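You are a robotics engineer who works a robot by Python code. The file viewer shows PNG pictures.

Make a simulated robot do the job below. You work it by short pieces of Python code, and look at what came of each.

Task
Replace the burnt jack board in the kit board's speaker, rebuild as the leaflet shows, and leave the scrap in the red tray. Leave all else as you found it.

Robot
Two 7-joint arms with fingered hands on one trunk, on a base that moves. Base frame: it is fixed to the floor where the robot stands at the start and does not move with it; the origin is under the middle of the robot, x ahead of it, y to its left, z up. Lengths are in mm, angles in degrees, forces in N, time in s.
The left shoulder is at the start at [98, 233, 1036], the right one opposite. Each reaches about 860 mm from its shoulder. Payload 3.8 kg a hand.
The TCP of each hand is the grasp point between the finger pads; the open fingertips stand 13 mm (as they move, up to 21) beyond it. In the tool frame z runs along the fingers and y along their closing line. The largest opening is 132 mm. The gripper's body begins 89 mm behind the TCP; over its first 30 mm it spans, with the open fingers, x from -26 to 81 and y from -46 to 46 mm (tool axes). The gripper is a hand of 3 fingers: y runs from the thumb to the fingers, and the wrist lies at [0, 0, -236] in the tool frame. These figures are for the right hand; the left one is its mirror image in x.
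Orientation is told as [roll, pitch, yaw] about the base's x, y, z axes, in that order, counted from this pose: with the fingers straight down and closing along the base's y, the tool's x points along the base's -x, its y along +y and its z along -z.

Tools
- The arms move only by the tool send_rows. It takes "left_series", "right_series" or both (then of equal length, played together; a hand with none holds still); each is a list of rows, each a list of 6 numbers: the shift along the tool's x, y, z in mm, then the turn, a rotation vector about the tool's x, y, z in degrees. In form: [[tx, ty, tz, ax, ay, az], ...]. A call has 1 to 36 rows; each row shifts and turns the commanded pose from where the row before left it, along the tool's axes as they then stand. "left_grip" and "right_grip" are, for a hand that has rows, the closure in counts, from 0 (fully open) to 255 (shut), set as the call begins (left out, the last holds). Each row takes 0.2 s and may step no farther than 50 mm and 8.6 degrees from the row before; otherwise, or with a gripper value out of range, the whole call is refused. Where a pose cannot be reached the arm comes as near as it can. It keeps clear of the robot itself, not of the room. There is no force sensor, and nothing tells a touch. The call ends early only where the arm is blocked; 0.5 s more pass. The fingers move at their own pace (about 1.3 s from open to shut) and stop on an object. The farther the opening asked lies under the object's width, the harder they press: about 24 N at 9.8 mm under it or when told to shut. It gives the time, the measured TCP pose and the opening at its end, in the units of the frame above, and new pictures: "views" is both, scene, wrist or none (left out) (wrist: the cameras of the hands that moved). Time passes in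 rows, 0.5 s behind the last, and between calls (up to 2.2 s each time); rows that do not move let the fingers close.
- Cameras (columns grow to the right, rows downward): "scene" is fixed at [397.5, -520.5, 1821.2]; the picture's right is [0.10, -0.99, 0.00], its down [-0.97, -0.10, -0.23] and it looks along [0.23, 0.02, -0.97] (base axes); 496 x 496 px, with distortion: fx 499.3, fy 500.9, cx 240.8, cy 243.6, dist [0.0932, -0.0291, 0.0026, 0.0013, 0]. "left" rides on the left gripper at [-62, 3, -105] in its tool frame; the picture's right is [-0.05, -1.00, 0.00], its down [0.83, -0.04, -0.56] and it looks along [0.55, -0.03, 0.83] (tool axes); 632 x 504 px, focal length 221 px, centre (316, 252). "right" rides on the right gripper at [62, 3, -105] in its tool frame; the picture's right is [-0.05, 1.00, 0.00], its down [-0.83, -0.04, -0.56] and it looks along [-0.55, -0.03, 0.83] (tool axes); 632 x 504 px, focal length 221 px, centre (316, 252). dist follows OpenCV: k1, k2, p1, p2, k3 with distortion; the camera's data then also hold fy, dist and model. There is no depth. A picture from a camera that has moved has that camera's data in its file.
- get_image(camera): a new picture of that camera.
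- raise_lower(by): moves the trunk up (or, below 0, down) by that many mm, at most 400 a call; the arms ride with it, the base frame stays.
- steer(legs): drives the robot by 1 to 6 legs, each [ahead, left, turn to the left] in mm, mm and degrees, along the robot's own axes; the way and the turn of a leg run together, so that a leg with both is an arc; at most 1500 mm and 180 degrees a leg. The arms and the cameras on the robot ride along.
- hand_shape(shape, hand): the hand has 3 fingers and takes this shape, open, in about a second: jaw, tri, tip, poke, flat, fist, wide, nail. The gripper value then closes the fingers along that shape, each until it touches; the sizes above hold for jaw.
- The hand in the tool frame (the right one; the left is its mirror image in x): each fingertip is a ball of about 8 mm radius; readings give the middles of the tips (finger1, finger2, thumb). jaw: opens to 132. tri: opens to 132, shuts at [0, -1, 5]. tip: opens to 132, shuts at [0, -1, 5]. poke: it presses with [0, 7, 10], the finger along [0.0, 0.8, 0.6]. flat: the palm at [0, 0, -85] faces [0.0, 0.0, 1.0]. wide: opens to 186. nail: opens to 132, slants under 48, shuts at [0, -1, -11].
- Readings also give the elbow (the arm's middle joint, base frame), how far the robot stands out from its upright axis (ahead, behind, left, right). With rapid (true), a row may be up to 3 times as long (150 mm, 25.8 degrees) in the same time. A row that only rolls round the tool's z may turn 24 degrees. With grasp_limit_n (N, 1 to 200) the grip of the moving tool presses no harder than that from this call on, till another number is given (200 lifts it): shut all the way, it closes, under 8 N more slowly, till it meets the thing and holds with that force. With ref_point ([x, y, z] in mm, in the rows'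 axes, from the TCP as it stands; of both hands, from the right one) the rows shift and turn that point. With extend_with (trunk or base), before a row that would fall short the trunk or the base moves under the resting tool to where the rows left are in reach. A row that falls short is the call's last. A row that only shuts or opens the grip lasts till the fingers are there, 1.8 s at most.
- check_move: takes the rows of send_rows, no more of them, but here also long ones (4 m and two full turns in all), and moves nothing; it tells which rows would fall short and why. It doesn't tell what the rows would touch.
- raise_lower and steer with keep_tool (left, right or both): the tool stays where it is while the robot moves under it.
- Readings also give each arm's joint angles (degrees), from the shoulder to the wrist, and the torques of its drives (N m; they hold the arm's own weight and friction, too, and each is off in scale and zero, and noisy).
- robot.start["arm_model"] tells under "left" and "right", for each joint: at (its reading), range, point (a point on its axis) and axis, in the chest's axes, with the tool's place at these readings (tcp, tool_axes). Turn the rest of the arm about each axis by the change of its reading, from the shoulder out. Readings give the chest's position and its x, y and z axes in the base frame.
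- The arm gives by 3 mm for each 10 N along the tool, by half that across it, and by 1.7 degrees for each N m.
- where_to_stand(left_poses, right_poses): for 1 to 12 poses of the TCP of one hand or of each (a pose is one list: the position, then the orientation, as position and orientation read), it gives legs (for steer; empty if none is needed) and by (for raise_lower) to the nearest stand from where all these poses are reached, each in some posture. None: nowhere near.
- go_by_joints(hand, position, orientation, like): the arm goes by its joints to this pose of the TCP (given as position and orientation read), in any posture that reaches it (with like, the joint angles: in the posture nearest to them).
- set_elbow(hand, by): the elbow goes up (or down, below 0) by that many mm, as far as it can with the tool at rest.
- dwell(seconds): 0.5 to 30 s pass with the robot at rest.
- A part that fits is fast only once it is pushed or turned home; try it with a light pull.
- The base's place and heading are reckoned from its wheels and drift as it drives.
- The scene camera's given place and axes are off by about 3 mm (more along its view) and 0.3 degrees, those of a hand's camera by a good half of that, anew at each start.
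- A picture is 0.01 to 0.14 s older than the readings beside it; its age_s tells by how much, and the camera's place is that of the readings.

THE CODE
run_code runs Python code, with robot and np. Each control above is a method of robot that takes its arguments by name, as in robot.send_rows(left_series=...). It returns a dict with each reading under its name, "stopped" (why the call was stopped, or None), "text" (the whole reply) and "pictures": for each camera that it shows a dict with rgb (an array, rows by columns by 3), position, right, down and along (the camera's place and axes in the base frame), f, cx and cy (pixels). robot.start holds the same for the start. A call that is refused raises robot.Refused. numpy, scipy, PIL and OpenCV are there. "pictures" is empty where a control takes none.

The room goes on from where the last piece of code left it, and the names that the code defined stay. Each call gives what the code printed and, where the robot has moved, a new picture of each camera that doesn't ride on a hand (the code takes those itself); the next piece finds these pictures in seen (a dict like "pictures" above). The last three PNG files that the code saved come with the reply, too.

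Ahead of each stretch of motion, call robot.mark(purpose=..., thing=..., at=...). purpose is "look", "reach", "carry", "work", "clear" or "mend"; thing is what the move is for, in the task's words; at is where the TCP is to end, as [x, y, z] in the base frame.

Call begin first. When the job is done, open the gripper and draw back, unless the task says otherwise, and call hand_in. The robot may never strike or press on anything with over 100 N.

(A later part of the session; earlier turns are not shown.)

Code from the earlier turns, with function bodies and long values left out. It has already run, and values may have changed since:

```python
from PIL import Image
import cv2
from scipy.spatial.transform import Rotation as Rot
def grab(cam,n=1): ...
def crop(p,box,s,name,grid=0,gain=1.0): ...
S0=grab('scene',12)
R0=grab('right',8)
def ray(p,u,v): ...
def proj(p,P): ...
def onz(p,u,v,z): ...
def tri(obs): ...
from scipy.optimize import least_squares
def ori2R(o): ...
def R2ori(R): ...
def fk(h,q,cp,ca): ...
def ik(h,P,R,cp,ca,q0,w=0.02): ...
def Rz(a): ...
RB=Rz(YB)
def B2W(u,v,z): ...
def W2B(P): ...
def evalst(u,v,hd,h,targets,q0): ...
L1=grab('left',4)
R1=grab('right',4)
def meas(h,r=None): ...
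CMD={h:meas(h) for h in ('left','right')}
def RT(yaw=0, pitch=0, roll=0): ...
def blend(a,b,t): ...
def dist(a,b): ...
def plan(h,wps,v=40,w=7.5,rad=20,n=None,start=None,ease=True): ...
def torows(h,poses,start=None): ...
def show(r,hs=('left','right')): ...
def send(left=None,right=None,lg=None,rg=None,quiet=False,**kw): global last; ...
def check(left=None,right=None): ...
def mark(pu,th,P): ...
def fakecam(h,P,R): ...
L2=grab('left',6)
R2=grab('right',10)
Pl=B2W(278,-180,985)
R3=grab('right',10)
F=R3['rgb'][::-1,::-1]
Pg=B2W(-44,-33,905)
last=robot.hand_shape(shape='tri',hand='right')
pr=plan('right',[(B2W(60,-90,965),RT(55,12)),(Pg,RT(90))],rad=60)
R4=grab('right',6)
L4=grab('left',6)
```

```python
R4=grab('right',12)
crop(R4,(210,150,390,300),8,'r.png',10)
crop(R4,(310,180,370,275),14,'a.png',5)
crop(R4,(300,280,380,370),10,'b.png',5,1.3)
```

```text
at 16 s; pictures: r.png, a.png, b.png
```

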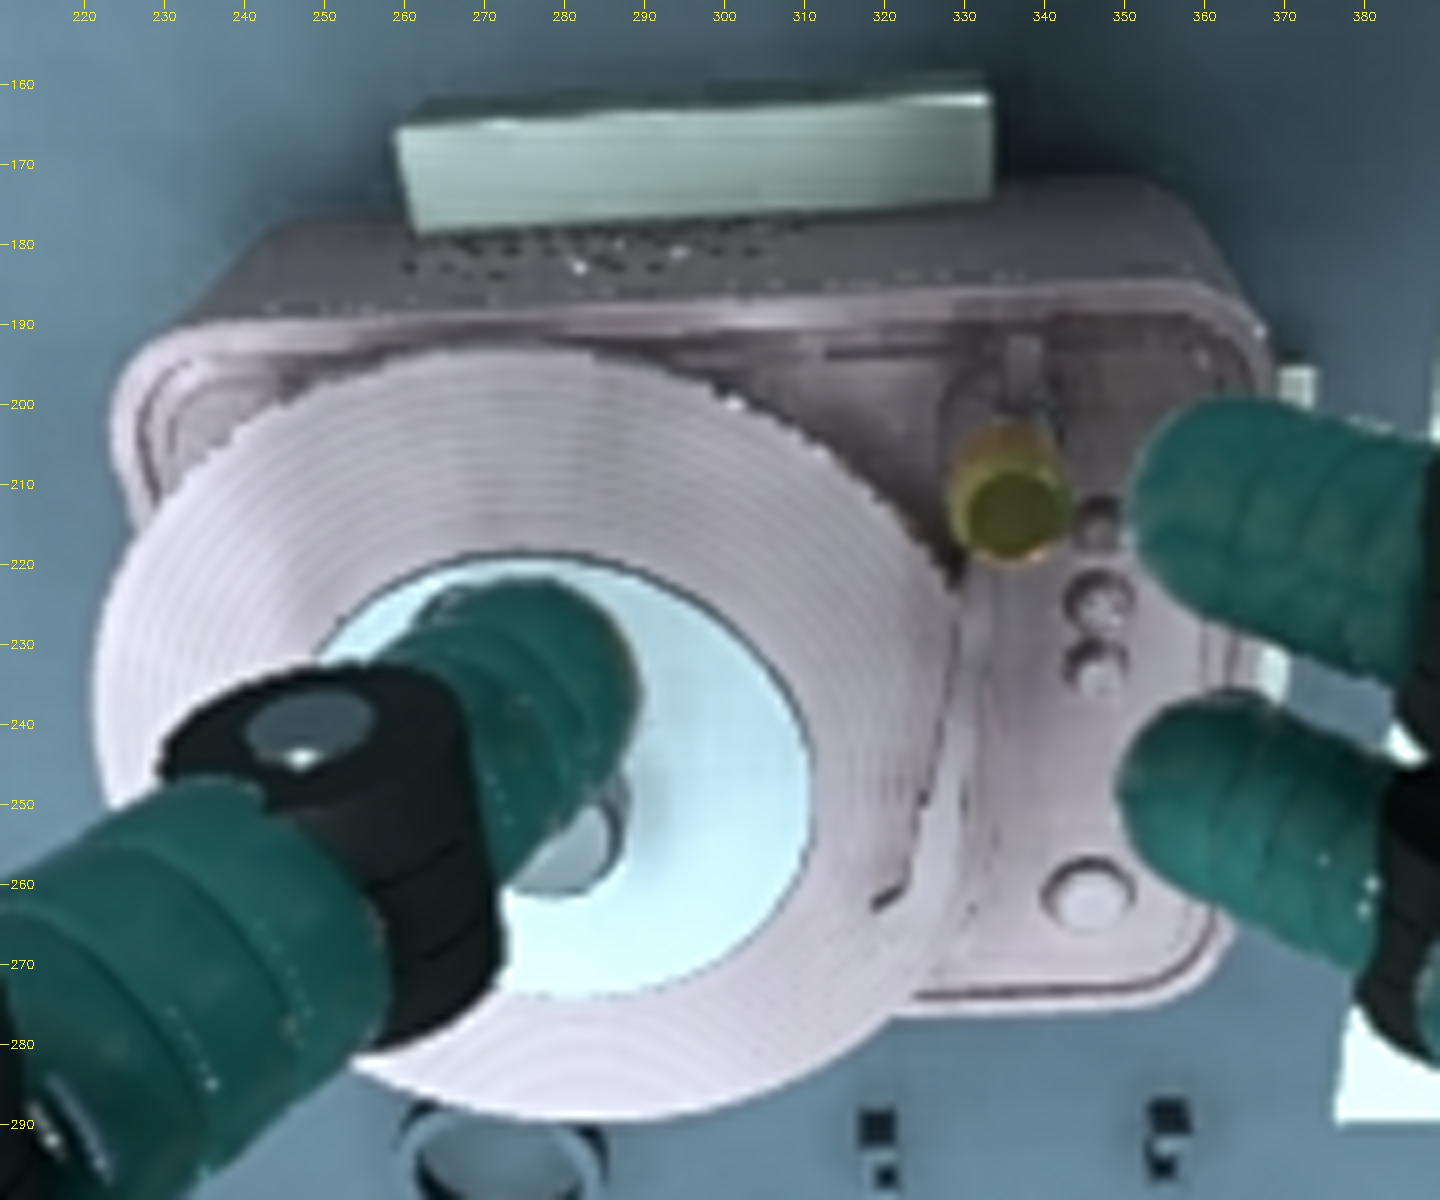

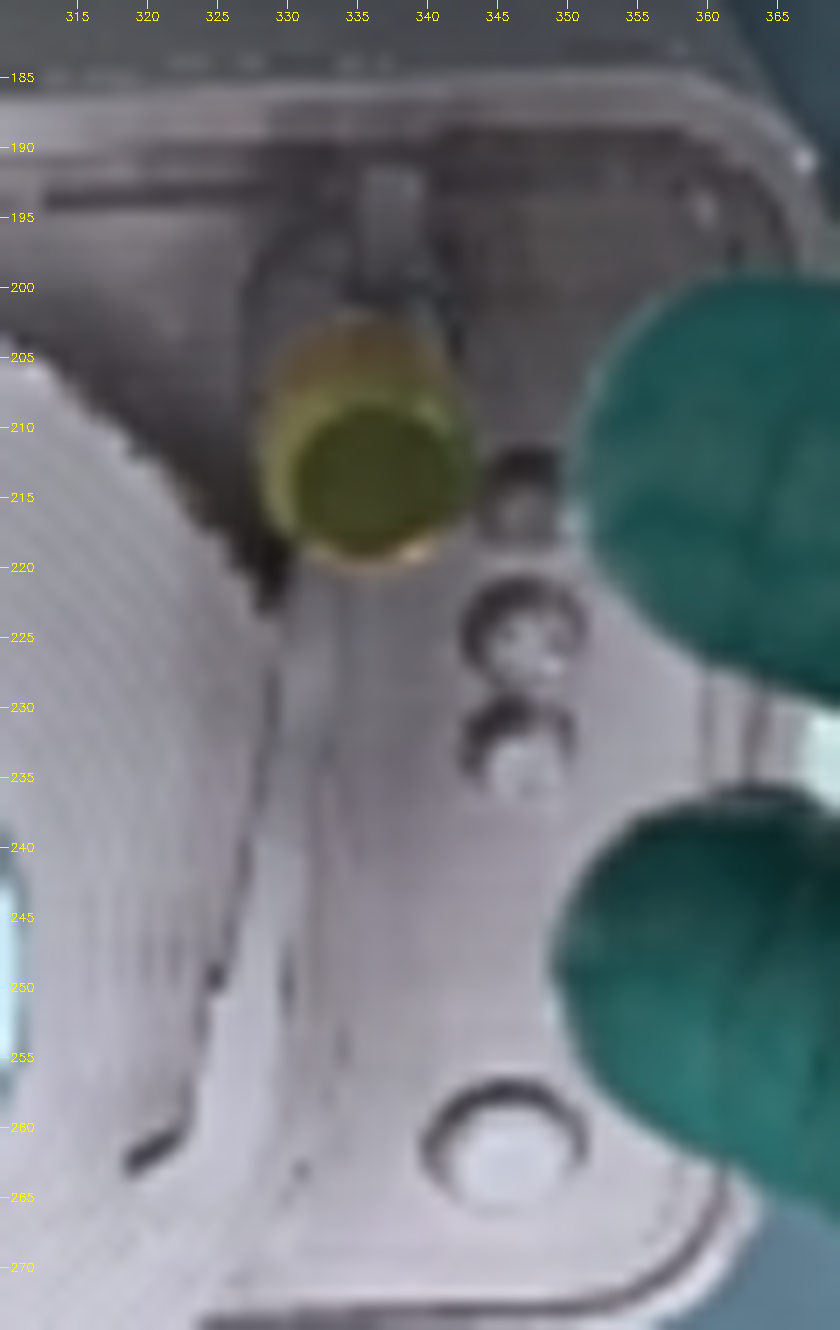

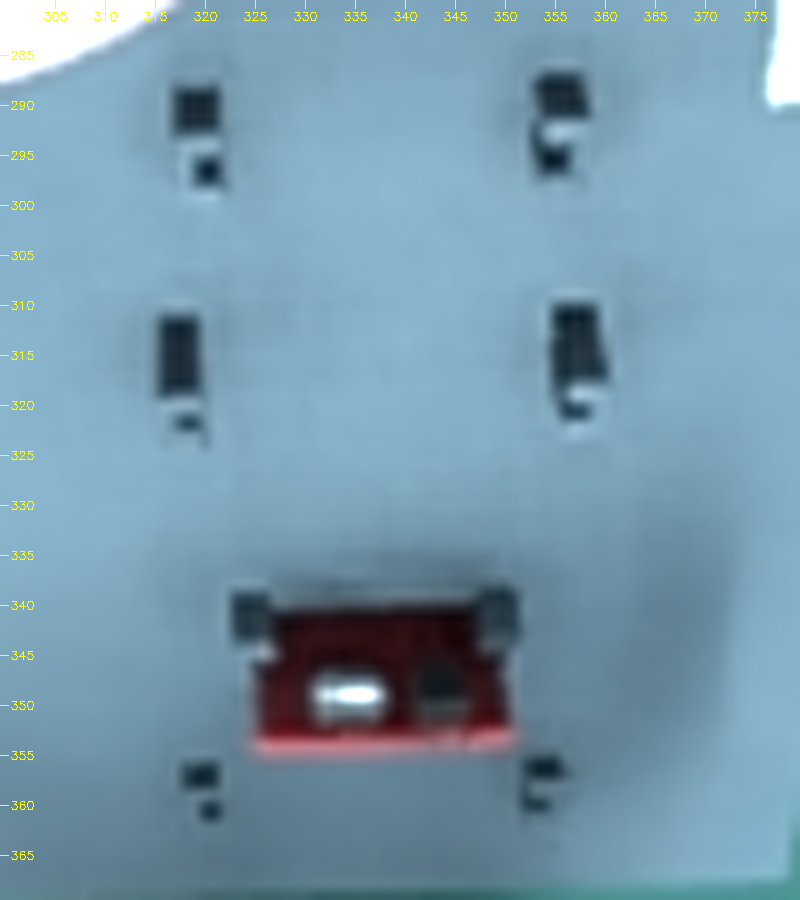

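```python
from scipy.ndimage import map_coordinates, gaussian_filter
def nomcam(h):
    s=1 if h=='right' else -1
    return np.array([62*s,3,-105.])
CA={}
for h,ps in (('right',[(robot.start,R0)]),('left',[])):
    pass
# camera axes in tool frame: average over pictures
def camaxes(p): return np.stack([p['right'],p['down'],p['along']],1)
def orth(M):
    U,_,V=np.linalg.svd(M); return U@V
CA['right']=orth(np.array([[-0.052,0.999,-0.0005],[-0.831,-0.0435,-0.5545],[-0.554,-0.0288,0.832]]).T)
CA['left']=orth(np.array([[-0.052,-0.999,-0.0005],[0.831,-0.0435,-0.5545],[0.554,-0.0288,0.832]]).T)
def toolcam(h,d=np.zeros(6)):
    A=Rot.from_rotvec(np.radians(d[3:])).as_matrix()@CA[h]
    return dict(position=nomcam(h)+d[:3],right=A[:,0],down=A[:,1],along=A[:,2],f=220.7,cx=316.,cy=252.)
tips_open=[[11.6,73.7,4.7],[-11.6,73.9,4.6],[0,-75.0,4]]
tips4=[[12.0,25.1,4.6],[-11.5,25.1,4.7],[0.2,-25.8,3.6]]
def ballpts(c,r,cam,n=72):
    d=np.array(c)-cam['position']; L=np.linalg.norm(d); d/=L
    a=np.cross(d,cam['down']); a/=np.linalg.norm(a); b=np.cross(d,a)
    t=np.linspace(0,2*np.pi,n,endpoint=False); rr=r*np.sqrt(1-(r/L)**2); cc=cam['position']+d*(L-r*r/L)
    return proj(cam,cc+rr*(np.outer(np.cos(t),a)+np.outer(np.sin(t),b)))
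def over(p,box,s,curves,name=None,gain=1.0,grid=10,cols=None):
    c=crop(p,box,s,None,grid,gain)
    for i,cv in enumerate(curves):
        col=(cols[i] if cols else [(255,0,0),(0,255,0),(0,128,255),(255,0,255),(255,160,0)][i%5])
        for u,v in np.atleast_2d(cv):
            cv2.circle(c,(int(round((u-box[0]+0.5)*s-0.5)),int(round((v-box[1]+0.5)*s-0.5))),1,col,-1)
    if name: Image.fromarray(c).save(name)
    return c
tc=toolcam('right')
over(R4,(240,190,400,280),8,[ballpts(t,8,tc) for t in tips4],'a.png')
a=over(R3,(160,205,230,275),8,[ballpts(t,8,tc) for t in tips_open]);b=over(R3,(420,185,490,275-20),8,[ballpts(t,8,tc) for t in tips_open])
tl=toolcam('left')
c=over(L2,(145,190,215,260),8,[ballpts(t,8,tl) for t in tips_open],gain=1.5);d=over(L2,(415,215,485,285),8,[ballpts(t,8,tl) for t in tips_open],gain=1.5)
Image.fromarray(np.vstack([np.hstack([a,b]),np.hstack([c,d])])).save('b.png')
X,e=tri([(R4,336.3,213.6),(L1,411.3,185),(L2,287.3,297)]); print(W2B(X),e)
```

```text
[-56.9 -33.6 874. ] [1.4, 1.0, 1.6]
at 16 s; pictures: a.png, b.png
```

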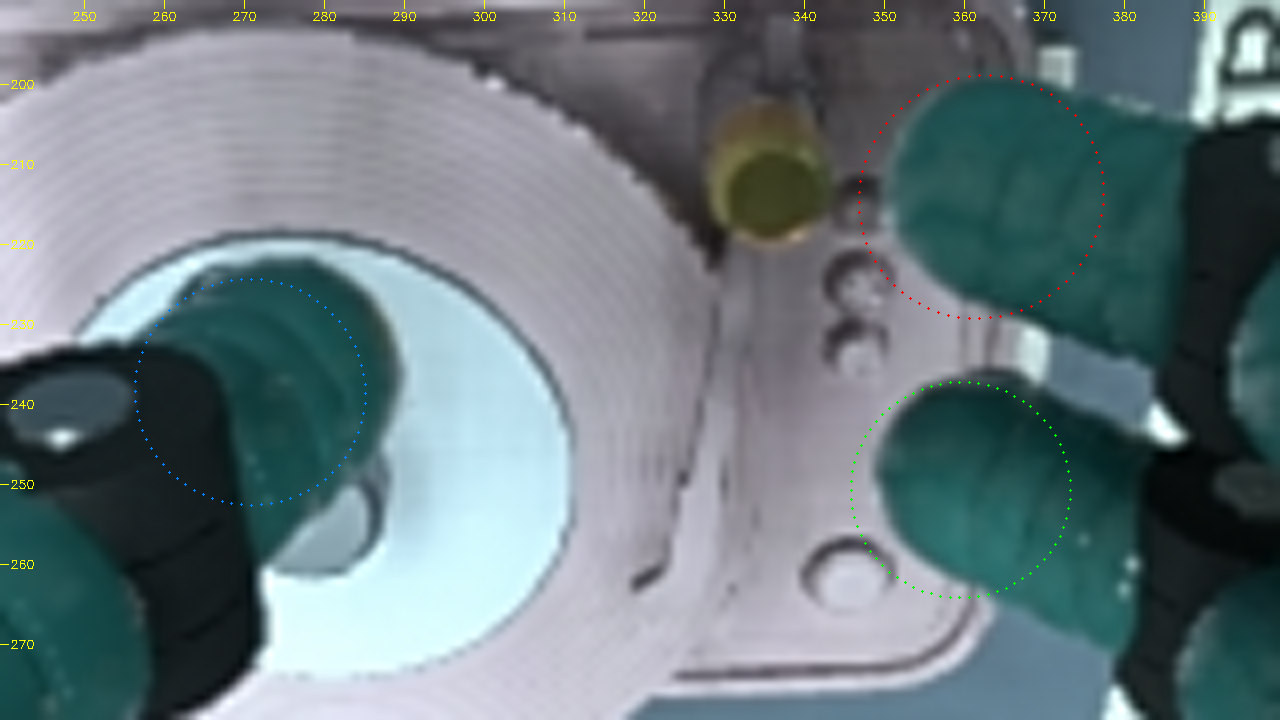

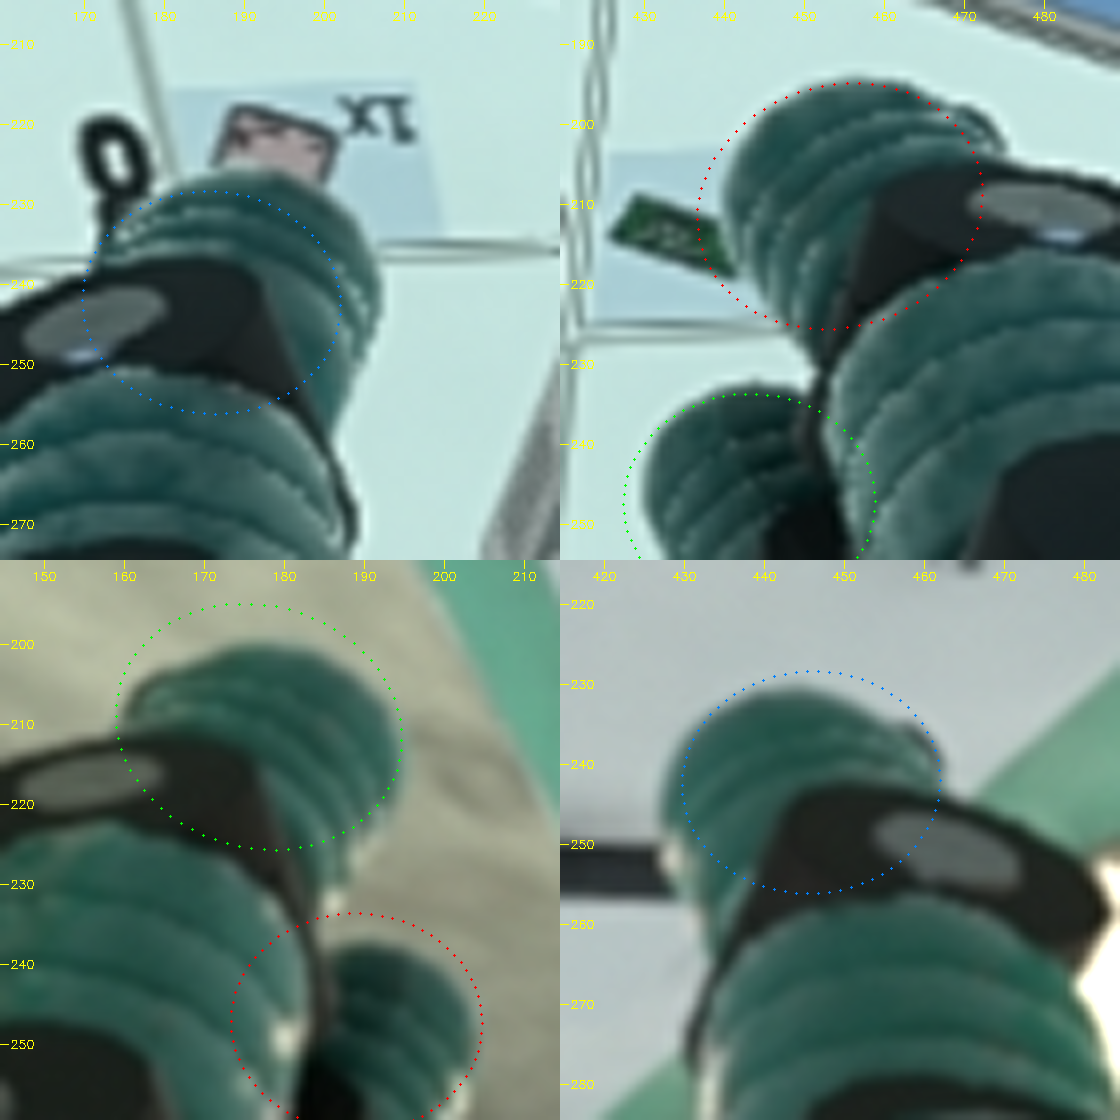

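```python
def edges_radial(p,c,r0,a0,a1,n=14,w=3.5):
    im=gaussian_filter(p['rgb'].astype(float),(0.5,0.5,0)); out=[]
    for a in np.radians(np.linspace(a0,a1,n)):
        rr=np.linspace(r0-w,r0+w,57); u=c[0]+rr*np.cos(a); v=c[1]+rr*np.sin(a)
        pr=map_coordinates(im[...,0],[v,u],order=3)
        g=np.gradient(pr); i=np.argmax(g)
        if 2<i<54: out.append((u[i],v[i]))
    return np.array(out)
ER=[(tips4[0],0,edges_radial(R4,(365,214),14.5,110,275)),(tips4[1],0,edges_radial(R4,(362,249.5),13,110,270)),(tips4[2],1,edges_radial(R4,(275,236),14.5,-95,30)),
    (tips_open[2],1,edges_radial(R3,(190,241),16,-100,10)),(tips_open[0],0,edges_radial(R3,(451,210),15.5,165,285)),(tips_open[1],0,edges_radial(R3,(439,246.5),14,160,280))]
EL=[([11.6,73.9,4.7],0,edges_radial(L2,(179,215),15.5,-95,25)),([-11.6,73.8,5.0],0,edges_radial(L2,(190,251),13.5,-90,20)),([-0.3,-75,4.3],1,edges_radial(L2,(443,245),15,190,290))]
EL[0]=([-11.6,73.8,5.0],0,EL[0][2]); EL[1]=([11.6,73.9,4.7],0,EL[1][2])
def fitcam(h,E,rfix=None):
    def f(x):
        cam=toolcam(h,x[:6]); res=[]
        for c,k,pts in E:
            for u,v in pts:
                o,d=ray(cam,u,v); w=np.array(c)-o
                res.append((np.linalg.norm(w-d*(w@d))-x[6+k])/0.3)
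        pr=[(x[6]-8)/0.7,(x[7]-8)/0.7] if rfix is None else list((x[6:8]-rfix)/0.03)
        return np.r_[np.array(res)/2,x[:3]/1.8,x[3:6]/0.18,pr]
    s=least_squares(f,np.r_[np.zeros(6),8,8],loss='soft_l1'); print(h,np.round(s.x,2).tolist(),'rms mm',round(np.std(s.fun[:-8])*0.6,2)); return s.x
DC={}
xr=fitcam('right',ER); DC['right']=xr[:6]; xl=fitcam('left',EL,xr[6:8]); DC['left']=xl[:6]
tc=toolcam('right',DC['right']); tl=toolcam('left',DC['left'])
over(R4,(240,190,400,280),8,[ballpts(t,xr[6+k],tc) for t,k in zip(tips4,(0,0,1))]+[np.vstack([e[2] for e in ER[:3]])],'a.png')
a=over(R3,(160,205,230,275),8,[ballpts(t,xr[6+k],tc) for t,k in zip(tips_open,(0,0,1))]);b=over(R3,(420,185,490,255),8,[ballpts(t,xr[6+k],tc) for t,k in zip(tips_open,(0,0,1))])
c=over(L2,(145,190,215,260),8,[ballpts(t,xr[6+k],tl) for t,k in zip(tips_open,(0,0,1))],gain=1.5);d=over(L2,(415,215,485,285),8,[ballpts(t,xr[6+k],tl) for t,k in zip(tips_open,(0,0,1))],gain=1.5)
Image.fromarray(np.vstack([np.hstack([a,b]),np.hstack([c,d])])).save('b.png')
```

```text
right [0.37, -2.22, -2.39, -0.12, -0.02, -0.18, 7.63, 8.43] rms mm 0.74
left [-2.05, -0.52, 0.33, -0.06, -0.0, -0.08, 7.63, 8.43] rms mm 0.29
at 16 s; pictures: a.png, b.png
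```

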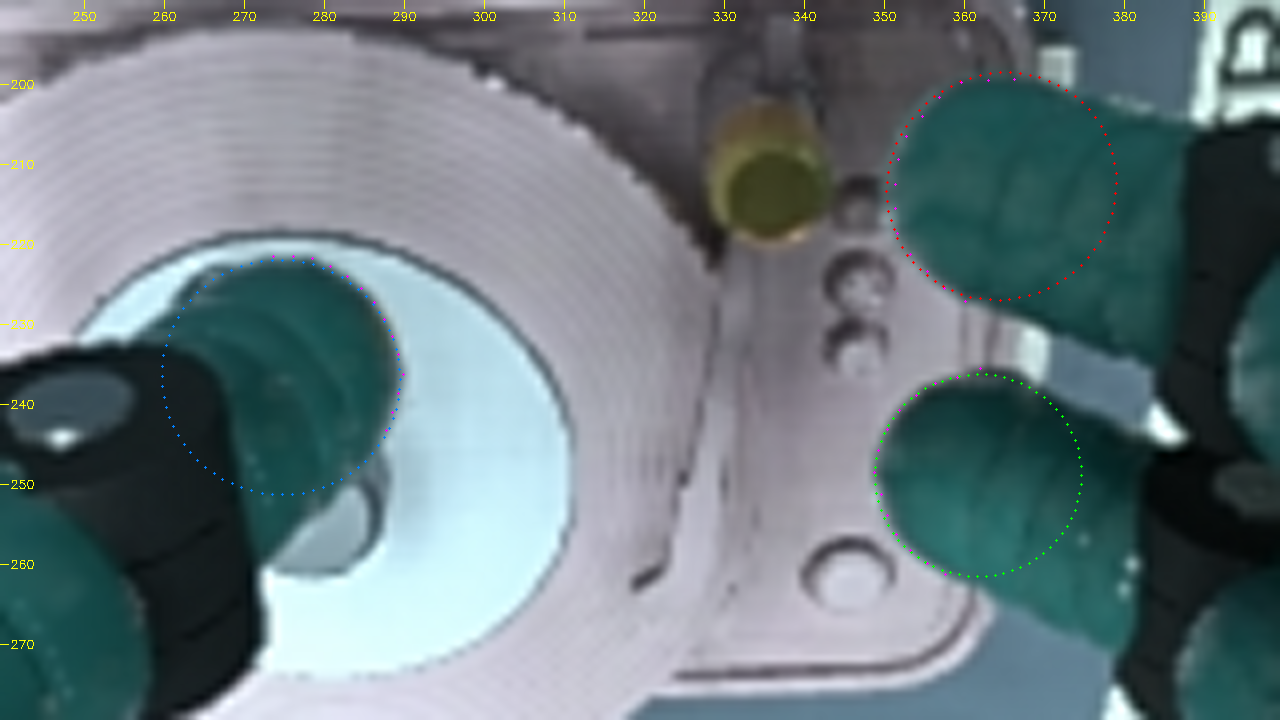

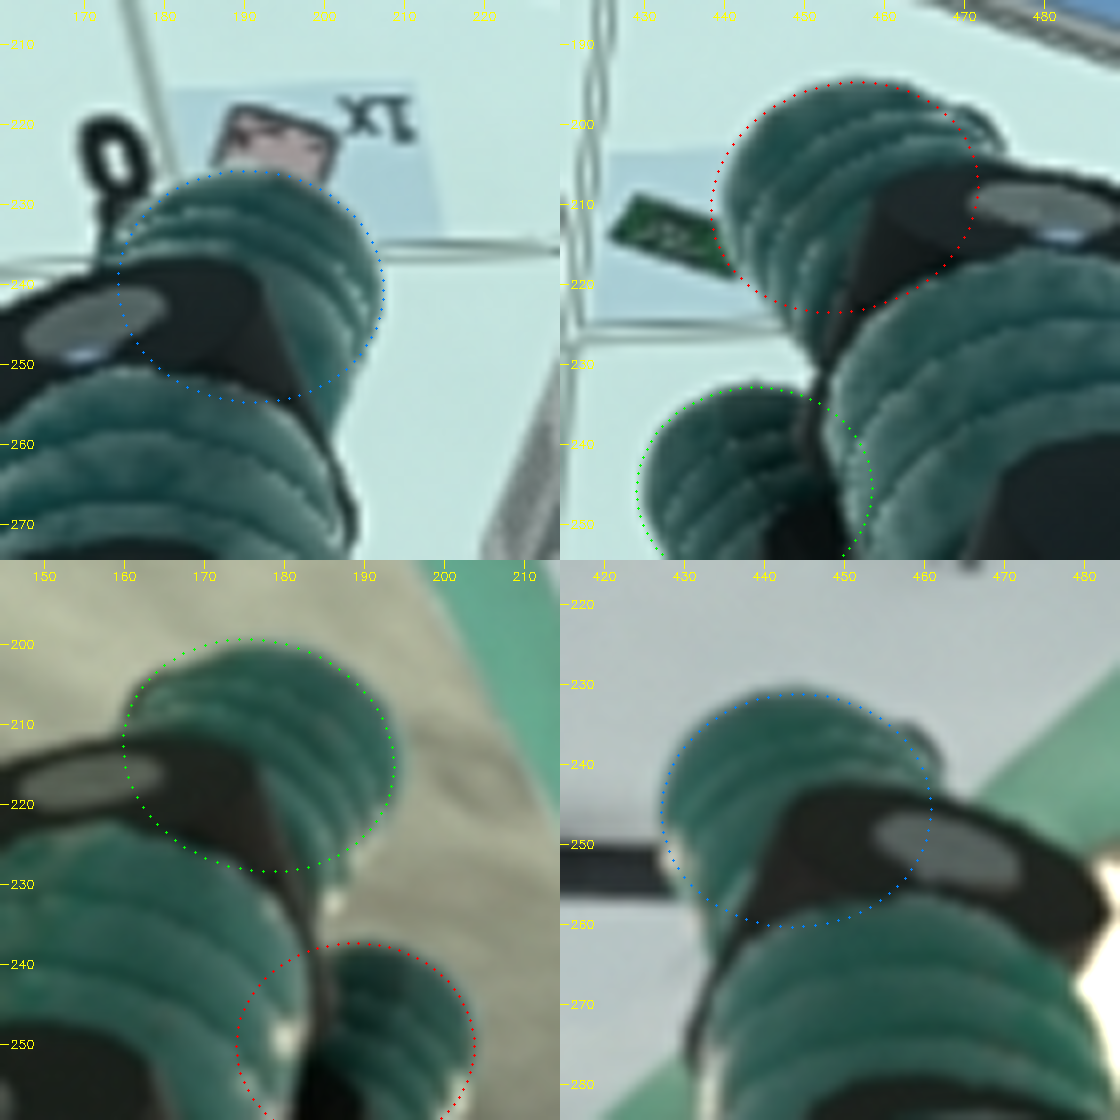

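```python
def toolpose(h,p):
    R=orth(camaxes(p)@CA[h].T); return np.array(p['position'])-R@nomcam(h),R
def camat(h,P,R,rgb=None):
    t=toolcam(h,DC[h]); return dict(position=P+R@t['position'],right=R@t['right'],down=R@t['down'],along=R@t['along'],f=220.7,cx=316.,cy=252.,rgb=rgb,h=h,P=P,R=R)
def fix(h,p): return camat(h,*toolpose(h,p),p['rgb'])
def look(h,n=8):
    p=fix(h,grab(h,n)); p['cmd']=CMD[h]
    print(h,'settled B',W2B(p['P']),'minus cmd',RB.T@(p['P']-CMD[h][0]),np.round(RB.T@np.degrees(Rot.from_matrix(p['R']@CMD[h][1].T).as_rotvec()),2).tolist())
    return p
cR1,cR4,cL1,cL2=fix('right',R1),fix('right',R4),fix('left',L1),fix('left',L2)
for p,c in ((R2,(322,-215,1062)),(R3,(278,-180,985)),(R4,(-44,-33,905))): print(W2B(toolpose('right',p)[0])-c)
X,e=tri([(cR4,336.3,213.6),(cL1,411.3,185),(cL2,287.3,297)]); print('gold',W2B(X),e)
X2,e=tri([(cR4,279,255.5),(cL1,390.3,135.7),(cL2,318.3,285.5)]); print('cap',W2B(X2),e)
print(W2B(onz(cR4,336.3,213.6,X[2])), np.linalg.norm(onz(cR4,328.3,212,X[2]-2)-onz(cR4,343.5,212,X[2]-2)))
g=W2B(onz(cR4,336.3,213.6,X[2]))
mark('reach','gold cap of the tonearm',B2W(g[0],g[1],874))
last=robot.hand_shape(shape='tip',hand='right'); print(last['right_fingertips'],last['right_opening'])
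send(right=plan('right',[(B2W(g[0],g[1],893),RT(90))],n=6),rg=208); print(last['right_fingertips'])
R5=look('right'); L5=look('left')
crop(R5,(230,150,410,300),7,'r.png',10); crop(L5,(240,250,360,360),9,'l.png',10)
```

```text
[-1.  -1.2  3. ]
[-1.6 -1.6  0.6]
[-0.9 -0.2  0.7]
gold [-55.5 -33.2 873. ] [1.2, 0.5, 0.6]
cap [-10.2   1.8 867.9] [1.6, 1.6, 1.0]
[-56.6 -33.  873. ] 10.489824376792638
[[12.9, 73.1, 5.7], [-12.7, 72.8, 5.9], [0.0, -75.0, 5.6]] 131.8
right B [-56.3 -33.5 893.8] err [ 0.3 -0.5  0.8] [ 0.1 -0.3 -0.3] open 41.3 q [-43.4, 140.7, 95.8, 126.2, -68.5, 85.5, 81.7] elbow [-128.9 -324.3 1142.4]
[[11.9, 22.1, 5.2], [-12.4, 23.5, 5.1], [0.1, -36.4, 4.1]]
right settled B [-56.  -32.3 894.2] minus cmd [0.6 0.7 1.2] [0.13, -0.3, -0.14]
left settled B [-21.4 188.4 920.1] minus cmd [-1.4 -1.6  0.1] [0.02, -0.15, -0.12]
at 18 s; pictures: scene, r.png, l.png
```

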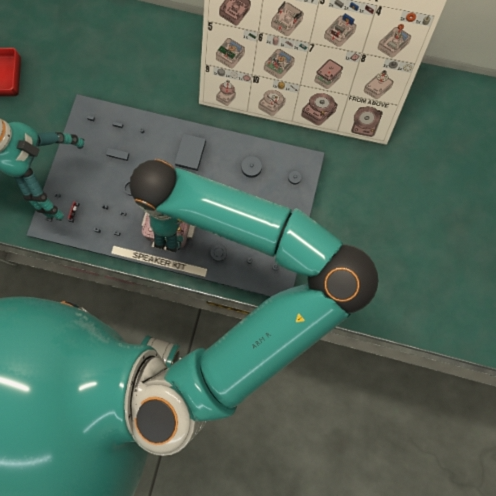

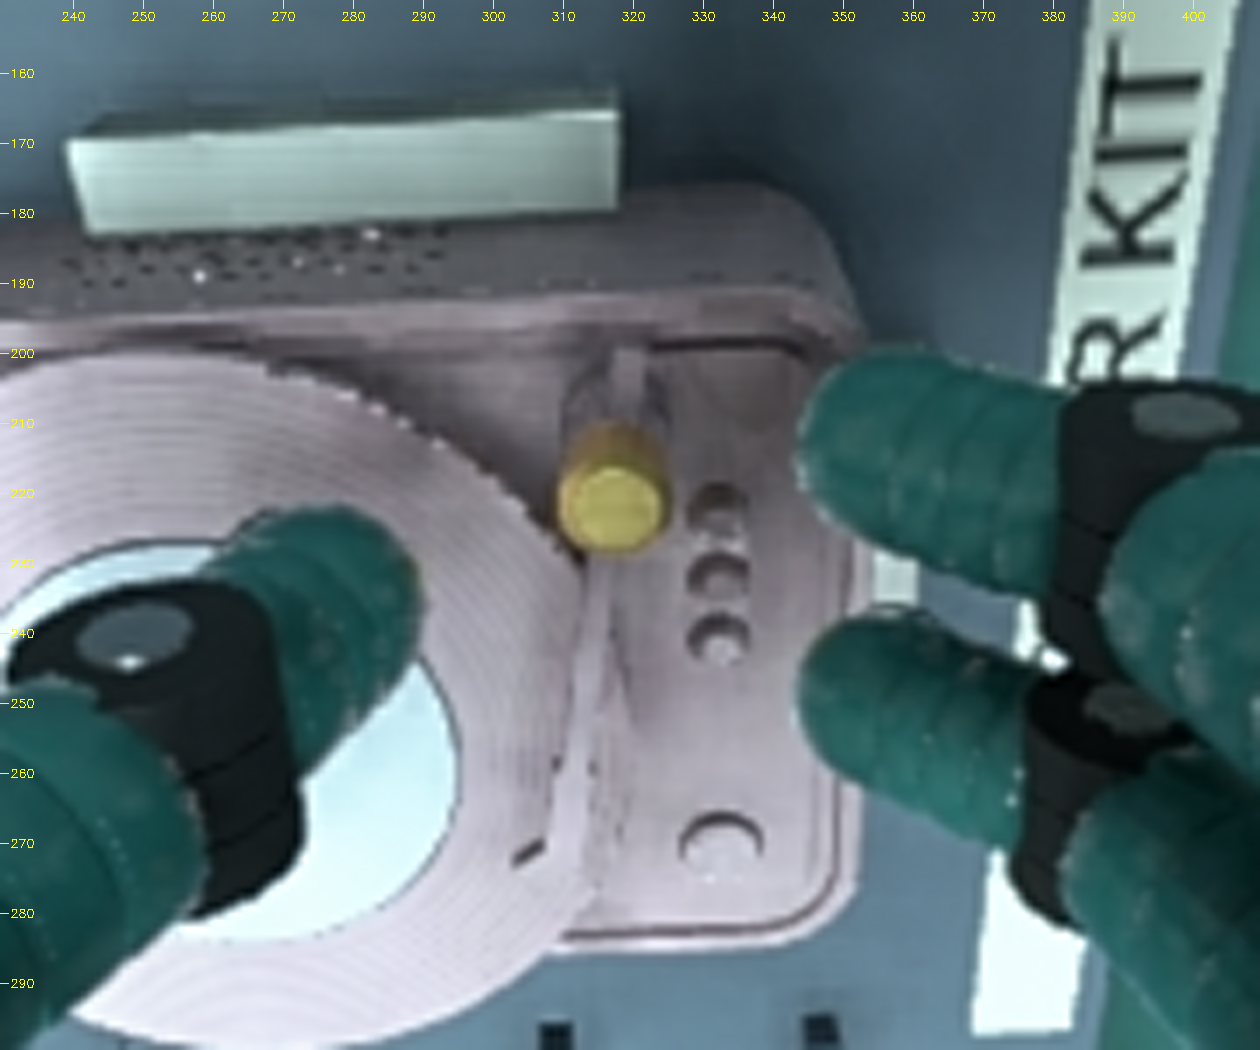

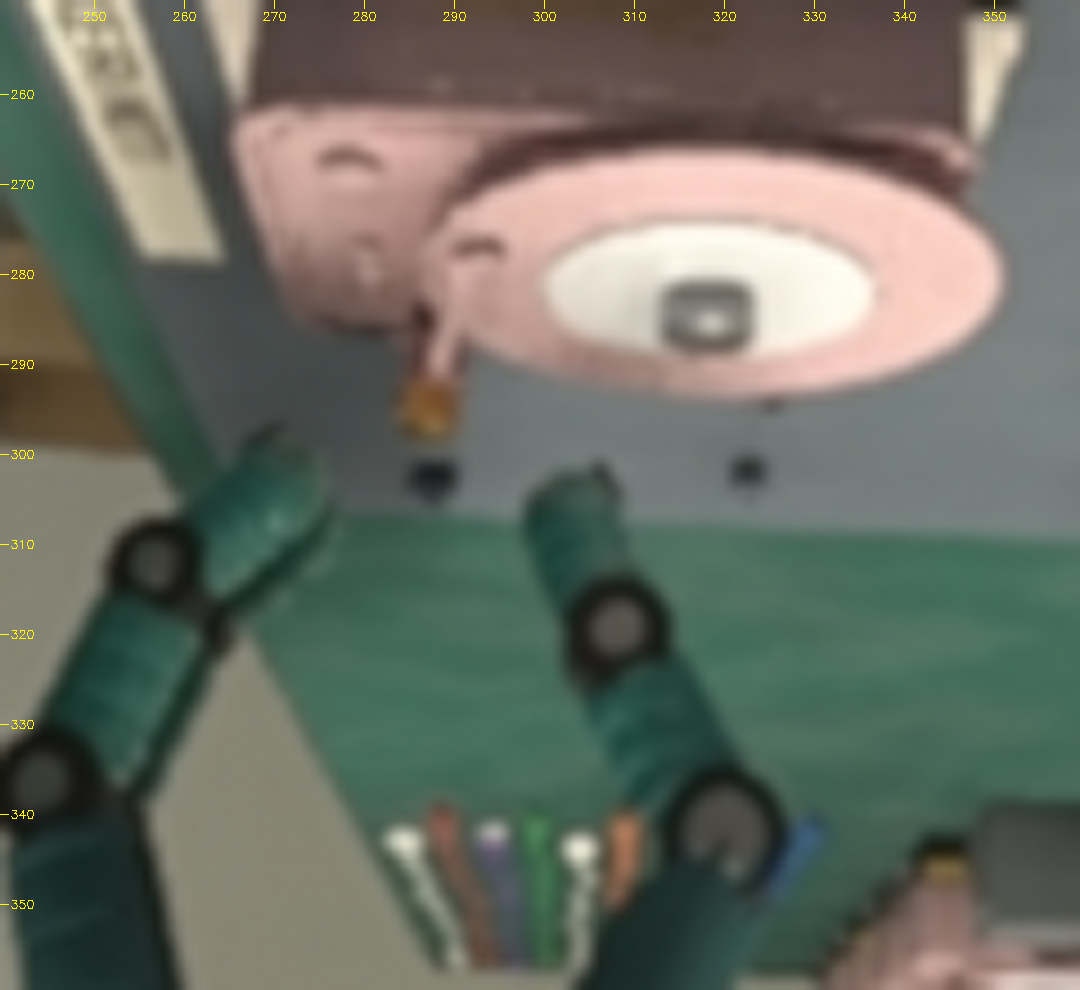

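```python
mark('look','gold cap of the tonearm',CMD['right'][0])
send(right=[CMD['right']],rg=238); print(last['right_fingertips'])
R6=look('right'); L6=look('left')
crop(R6,(260,180,390,290),9,'r.png',10); crop(L6,(240,250,360,360),9,'l.png',10)
```

```text
right B [-56.3 -33.4 893.8] err [ 0.3 -0.4  0.8] [ 0.1 -0.3 -0.3] open 8.2 q [-43.4, 140.7, 95.8, 126.2, -68.4, 85.5, 81.7] elbow [-128.9 -324.3 1142.4]
[[11.7, 11.4, 4.4], [-12.4, 11.3, 4.6], [-0.1, -11.9, 3.5]]
right settled B [-56.  -32.2 894.2] minus cmd [0.6 0.8 1.2] [0.13, -0.3, -0.13]
left settled B [-21.4 188.4 920.1] minus cmd [-1.4 -1.6  0.1] [0.02, -0.15, -0.12]
at 19 s; pictures: scene, r.png, l.png
```

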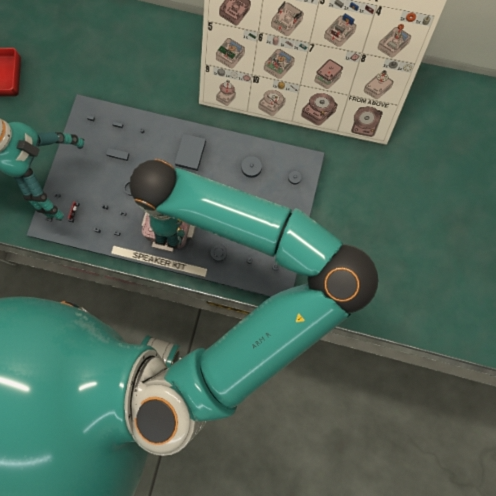

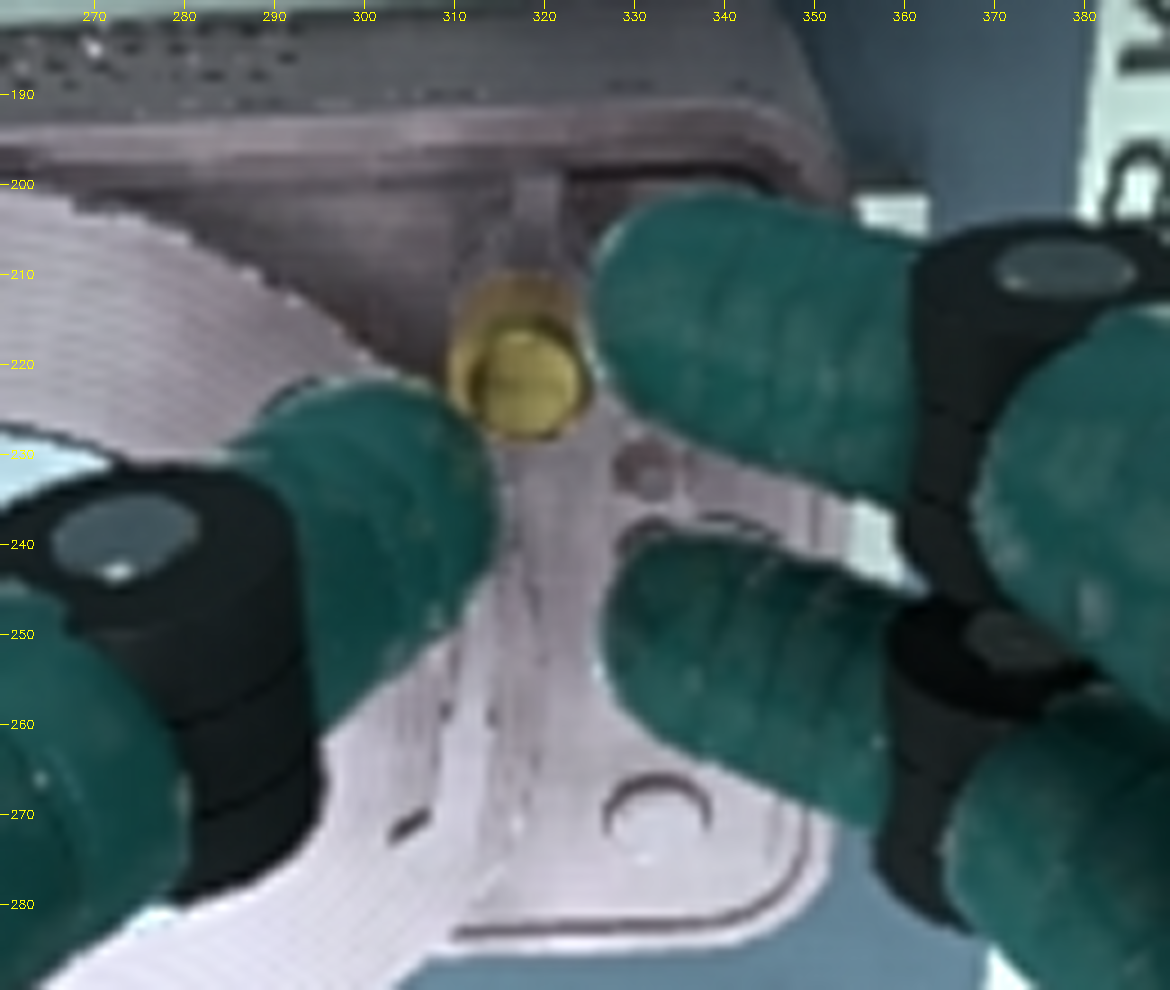

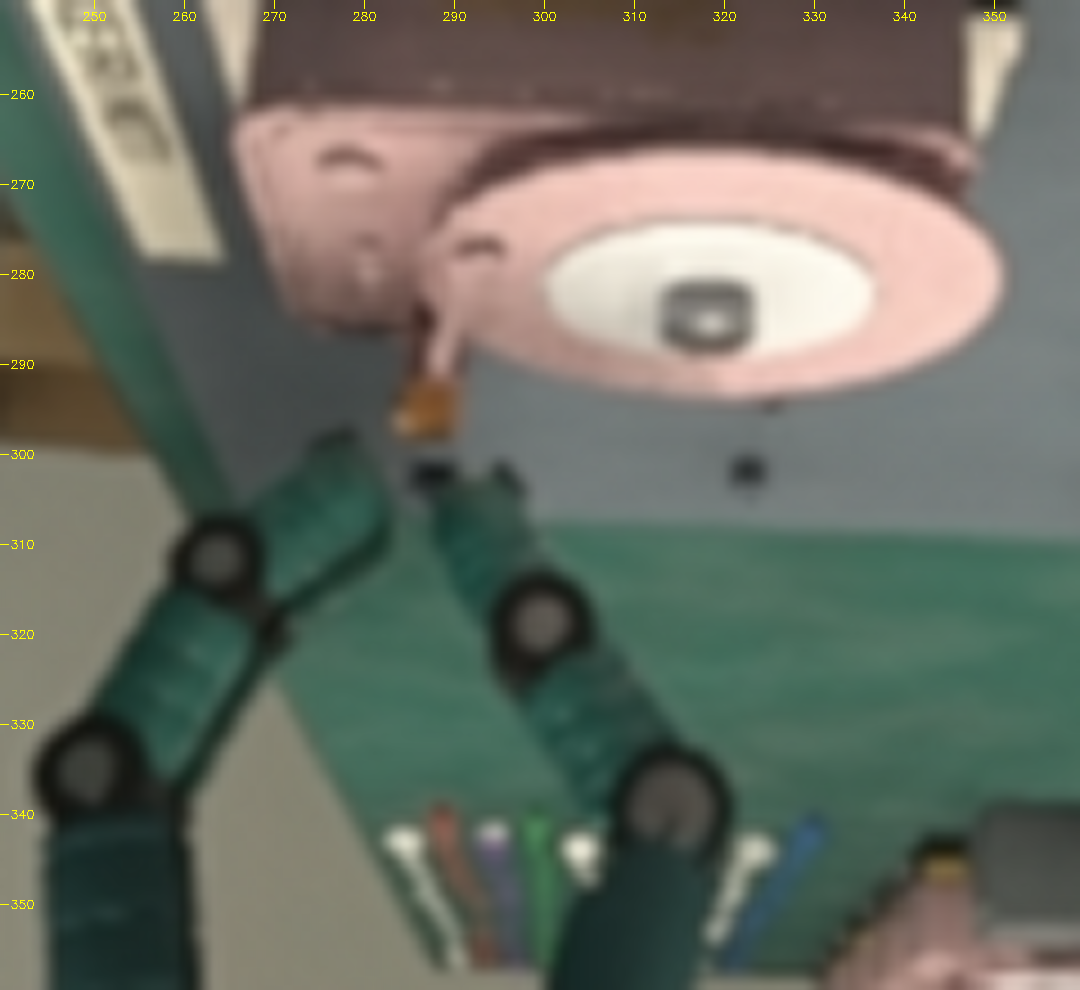

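```python
def circB(u,v,z,r,n=60):
    t=np.linspace(0,2*np.pi,n,endpoint=False); return np.array([B2W(u+r*np.cos(a),v+r*np.sin(a),z) for a in t])
def lineB(a,b,n=20): return np.array([B2W(*(np.array(a,float)*(1-t)+np.array(b,float)*t)) for t in np.linspace(0,1,n)])
def T(name,obs):
    X,e=tri(obs); print(name,W2B(X),e); return W2B(X)
T('gold',[(cR4,336.3,213.6),(R5,317.2,222.3),(cL1,411.3,185),(cL2,287.3,297)])
T('head',[(cR4,320.7,261.3),(R5,305,271),(cL1,366.5,168),(cL2,293,277)])
T('tail',[(cR4,337.3,193),(R5,319.3,201),(cL1,417.5,185)])
T('knob',[(cR4,345.6,262.3),(R5,332.5,271.7),(cL1,356.3,185.5),(cL2,278.3,268.5)])
T('fenceR',[(cR4,333.5,161.3),(R5,318,165.3)])
def fitcircle(obs,x0):
    def f(x):
        r=[]
        for p,pts in obs:
            for u,v in pts:
                q=W2B(onz(p,u,v,x[2])); r.append(np.hypot(q[0]-x[0],q[1]-x[1])-x[3])
        return r
    s=least_squares(f,x0,loss='soft_l1',f_scale=0.4); print(np.round(s.x,2).tolist(),'rms',round(np.std(s.fun),2)); return s.x
def snap(p,pts,w=2.5,ch=None,sign=0,thr=4):
    im=p['rgb'].astype(float); im=im.mean(2) if ch is None else im@np.array(ch,float)
    im=gaussian_filter(im,0.6); pts=np.array(pts); t=np.gradient(pts,axis=0); t/=np.linalg.norm(t,axis=1)[:,None]+1e-9
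    out=[]; s=np.linspace(-w,w,41)
    for q,d in zip(pts,t):
        nrm=np.array([d[1],-d[0]]); uv=q+np.outer(s,nrm)
        if uv.min()<1 or uv[:,0].max()>im.shape[1]-2 or uv[:,1].max()>im.shape[0]-2: continue
        pr=map_coordinates(im,[uv[:,1],uv[:,0]],order=3,prefilter=False); g=np.gradient(pr,s); g=np.abs(g) if sign==0 else g*sign
        i=np.argmax(g)
        if 1<i<39 and g[i]>thr: out.append(uv[i])
    return np.array(out)
x=[-10.5,1.5,856,25]
for it in range(2):
    obs=[(p,snap(p,proj(p,circB(*x)),3,thr=8)) for p in (cR4,R5,cL1,cL2)]
    x=fitcircle(obs,x)
LAB=x
x=[-10.5,1.5,855,45]
for it in range(2):
    obs=[(p,snap(p,proj(p,circB(*x)),3,thr=8)) for p in (cR4,R5,cL1,cL2)]
    x=fitcircle(obs,x)
PLAT=x
a=over(cR4,(210,170,380,300),4,[proj(cR4,circB(*LAB)),proj(cR4,circB(*PLAT))]); b=over(L5,(250,235,360,320),6,[proj(L5,circB(*LAB)),proj(L5,circB(*PLAT))])
def side(ims,name):
    h=max(i.shape[0] for i in ims); Image.fromarray(np.hstack([np.pad(i,((0,h-i.shape[0]),(0,4),(0,0))) for i in ims])).save(name)
side([a,b],'a.png')
```

```text
gold [-55.2 -32.8 873.4] [1.5, 0.9, 0.5, 0.5]
head [-43.7  16.1 861.6] [1.0, 1.3, 0.8, 1.3]
tail [-57.1 -43.8 865. ] [1.2, 0.9, 0.4]
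knob [-65.3  23.4 854.1] [1.2, 1.0, 0.6, 0.5]
fenceR [-56.6 -61.2 846.9] [0.3, 0.3]
[-10.77, 0.89, 860.01, 25.28] rms 1.25
[-10.1, 0.92, 861.91, 25.79] rms 0.98
[-10.1, 0.73, 857.71, 45.02] rms 2.69
[-9.86, 0.68, 860.48, 45.75] rms 2.17
at 19 s; pictures: a.png
```

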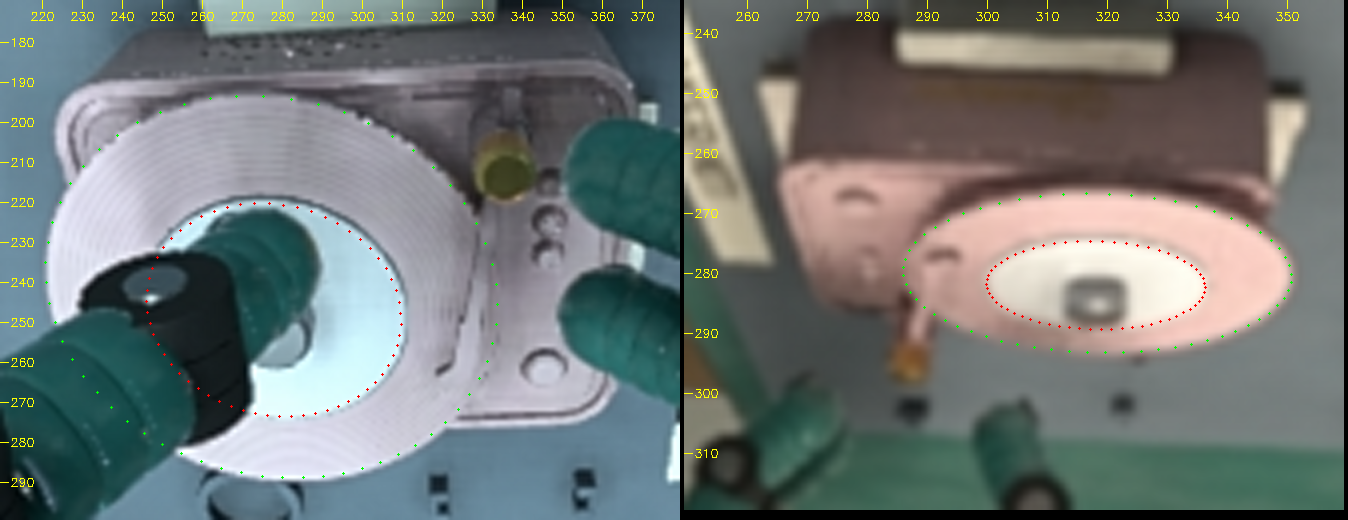

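```python
print(W2B(onz(R5,317.2,222.3,873.4)))
def tcp_for(u,v,z,R,tx=0,ty=0):
    return B2W(u,v,z)-R@np.array([tx,ty,0.])
Rg=RT(20)
mark('reach','gold cap of the tonearm',tcp_for(-56.4,-32.9,874,Rg,0,4))
p=plan('right',[(tcp_for(-56.4,-32.9,887,Rg,0,4),Rg)])
send(right=p)
R7=look('right'); L7=look('left')
side([crop(R7,(280,190,370,280),8,None,10), crop(L7,(255,265,335,345),9,None,10)],'a.png')
```

```text
[-54.7 -32.  873.4]
right B [-54.8 -35.7 886.3] err [ 0.2  0.9 -0.7] [ 0.2 -0.2  0.1] open 9.0 q [-38.8, 139.9, 89.4, 126.6, -67.7, 82.1, 149.8] elbow [-136.  -323.3 1152.5]
right settled B [-54.8 -36.6 888. ] minus cmd [0.2 0.  1. ] [0.18, -0.24, 0.14]
left settled B [-21.5 188.4 920.1] minus cmd [-1.5 -1.6  0.1] [0.02, -0.14, -0.12]
at 22 s; pictures: scene, a.png
```

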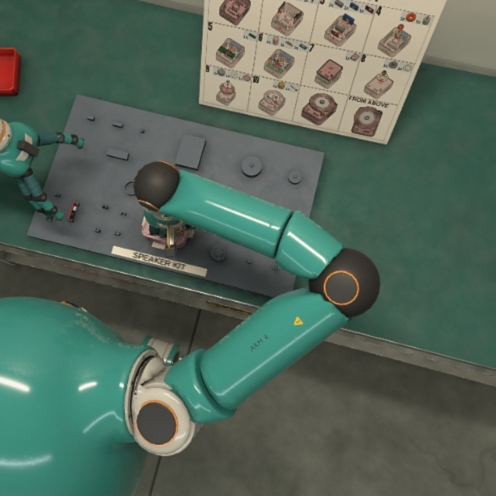

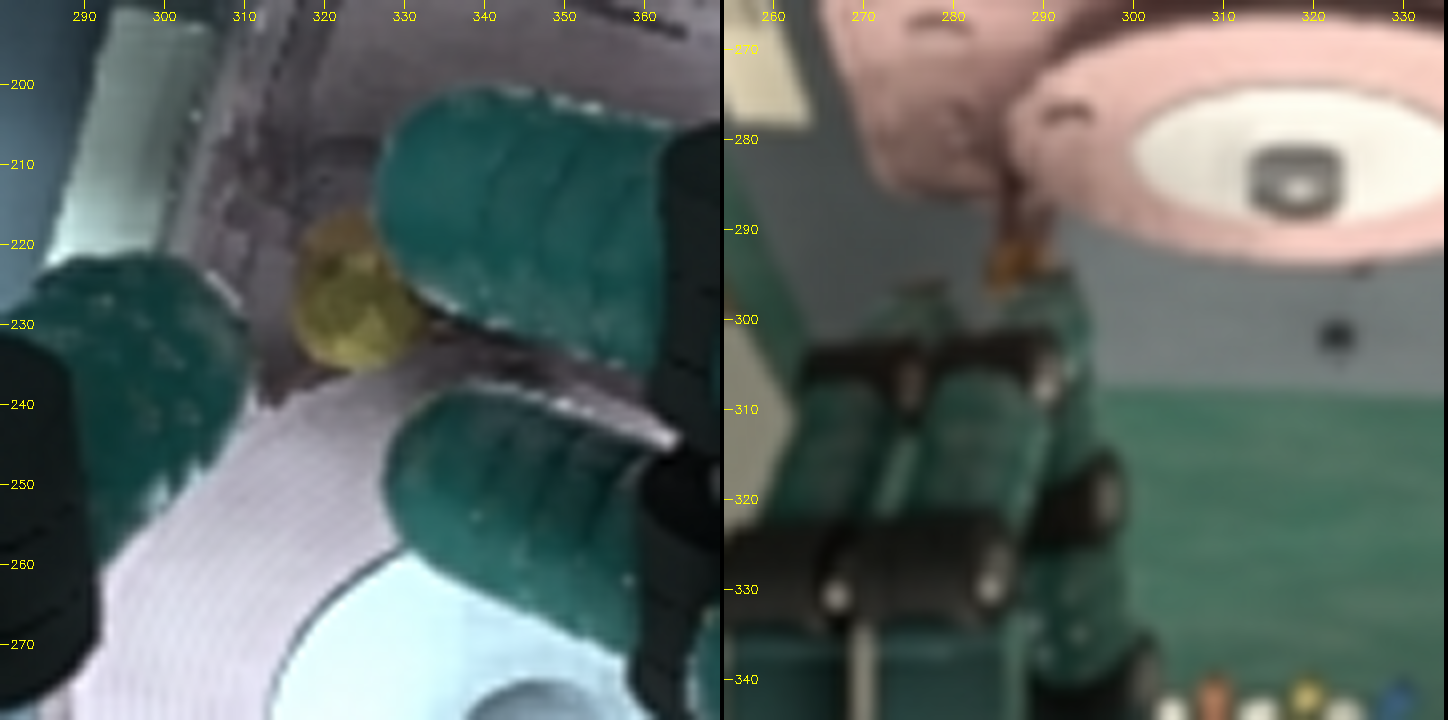

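```python
OFF={'right':(np.array([0,0,1.0]),np.array([0.15,-0.25,0.0])),'left':(np.array([-1.2,-0.8,0.7]),np.array([0.05,-0.1,-0.05]))}
def truepose(h,c): return c[0]+RB@OFF[h][0], Rot.from_rotvec(RB@np.radians(OFF[h][1])).as_matrix()@c[1]
def cc(p,c=None):
    c=c or p['cmd']; q=camat(p['h'],*truepose(p['h'],c),p['rgb']); q['cmd']=c; return q
k4=cc(cR4,(B2W(-44,-33,905),RT(90))); k5=cc(R5); k7=cc(R7)
ob=[(k4,336.3,213.6),(k5,317.2,222.3),(k7,324.7,229.5)]
for o in ob: print(W2B(onz(*o,873.4)))
T('g',ob); T('g',[(R5,317.2,222.3),(R7,324.7,229.5)])
over(k7,(305,205,345,245),20,[proj(k7,circB(-55.8,-32.8,873.4,4.1)),proj(k7,circB(-55.8,-32.8,872.4,5.1)),proj(k7,circB(-55.8,-32.8,865.4,5.1))],'a.png',1.4,5)
```

```text
[-55.8 -32.8 873.4]
[-55.4 -32.8 873.4]
[-53.9 -32.7 873.4]
g [-55.4 -33.7 875.8] [0.3, 0.3, 0.6]
g [-54.7 -33.1 875.6] [0.0, 0.0]
at 22 s; pictures: a.png
```

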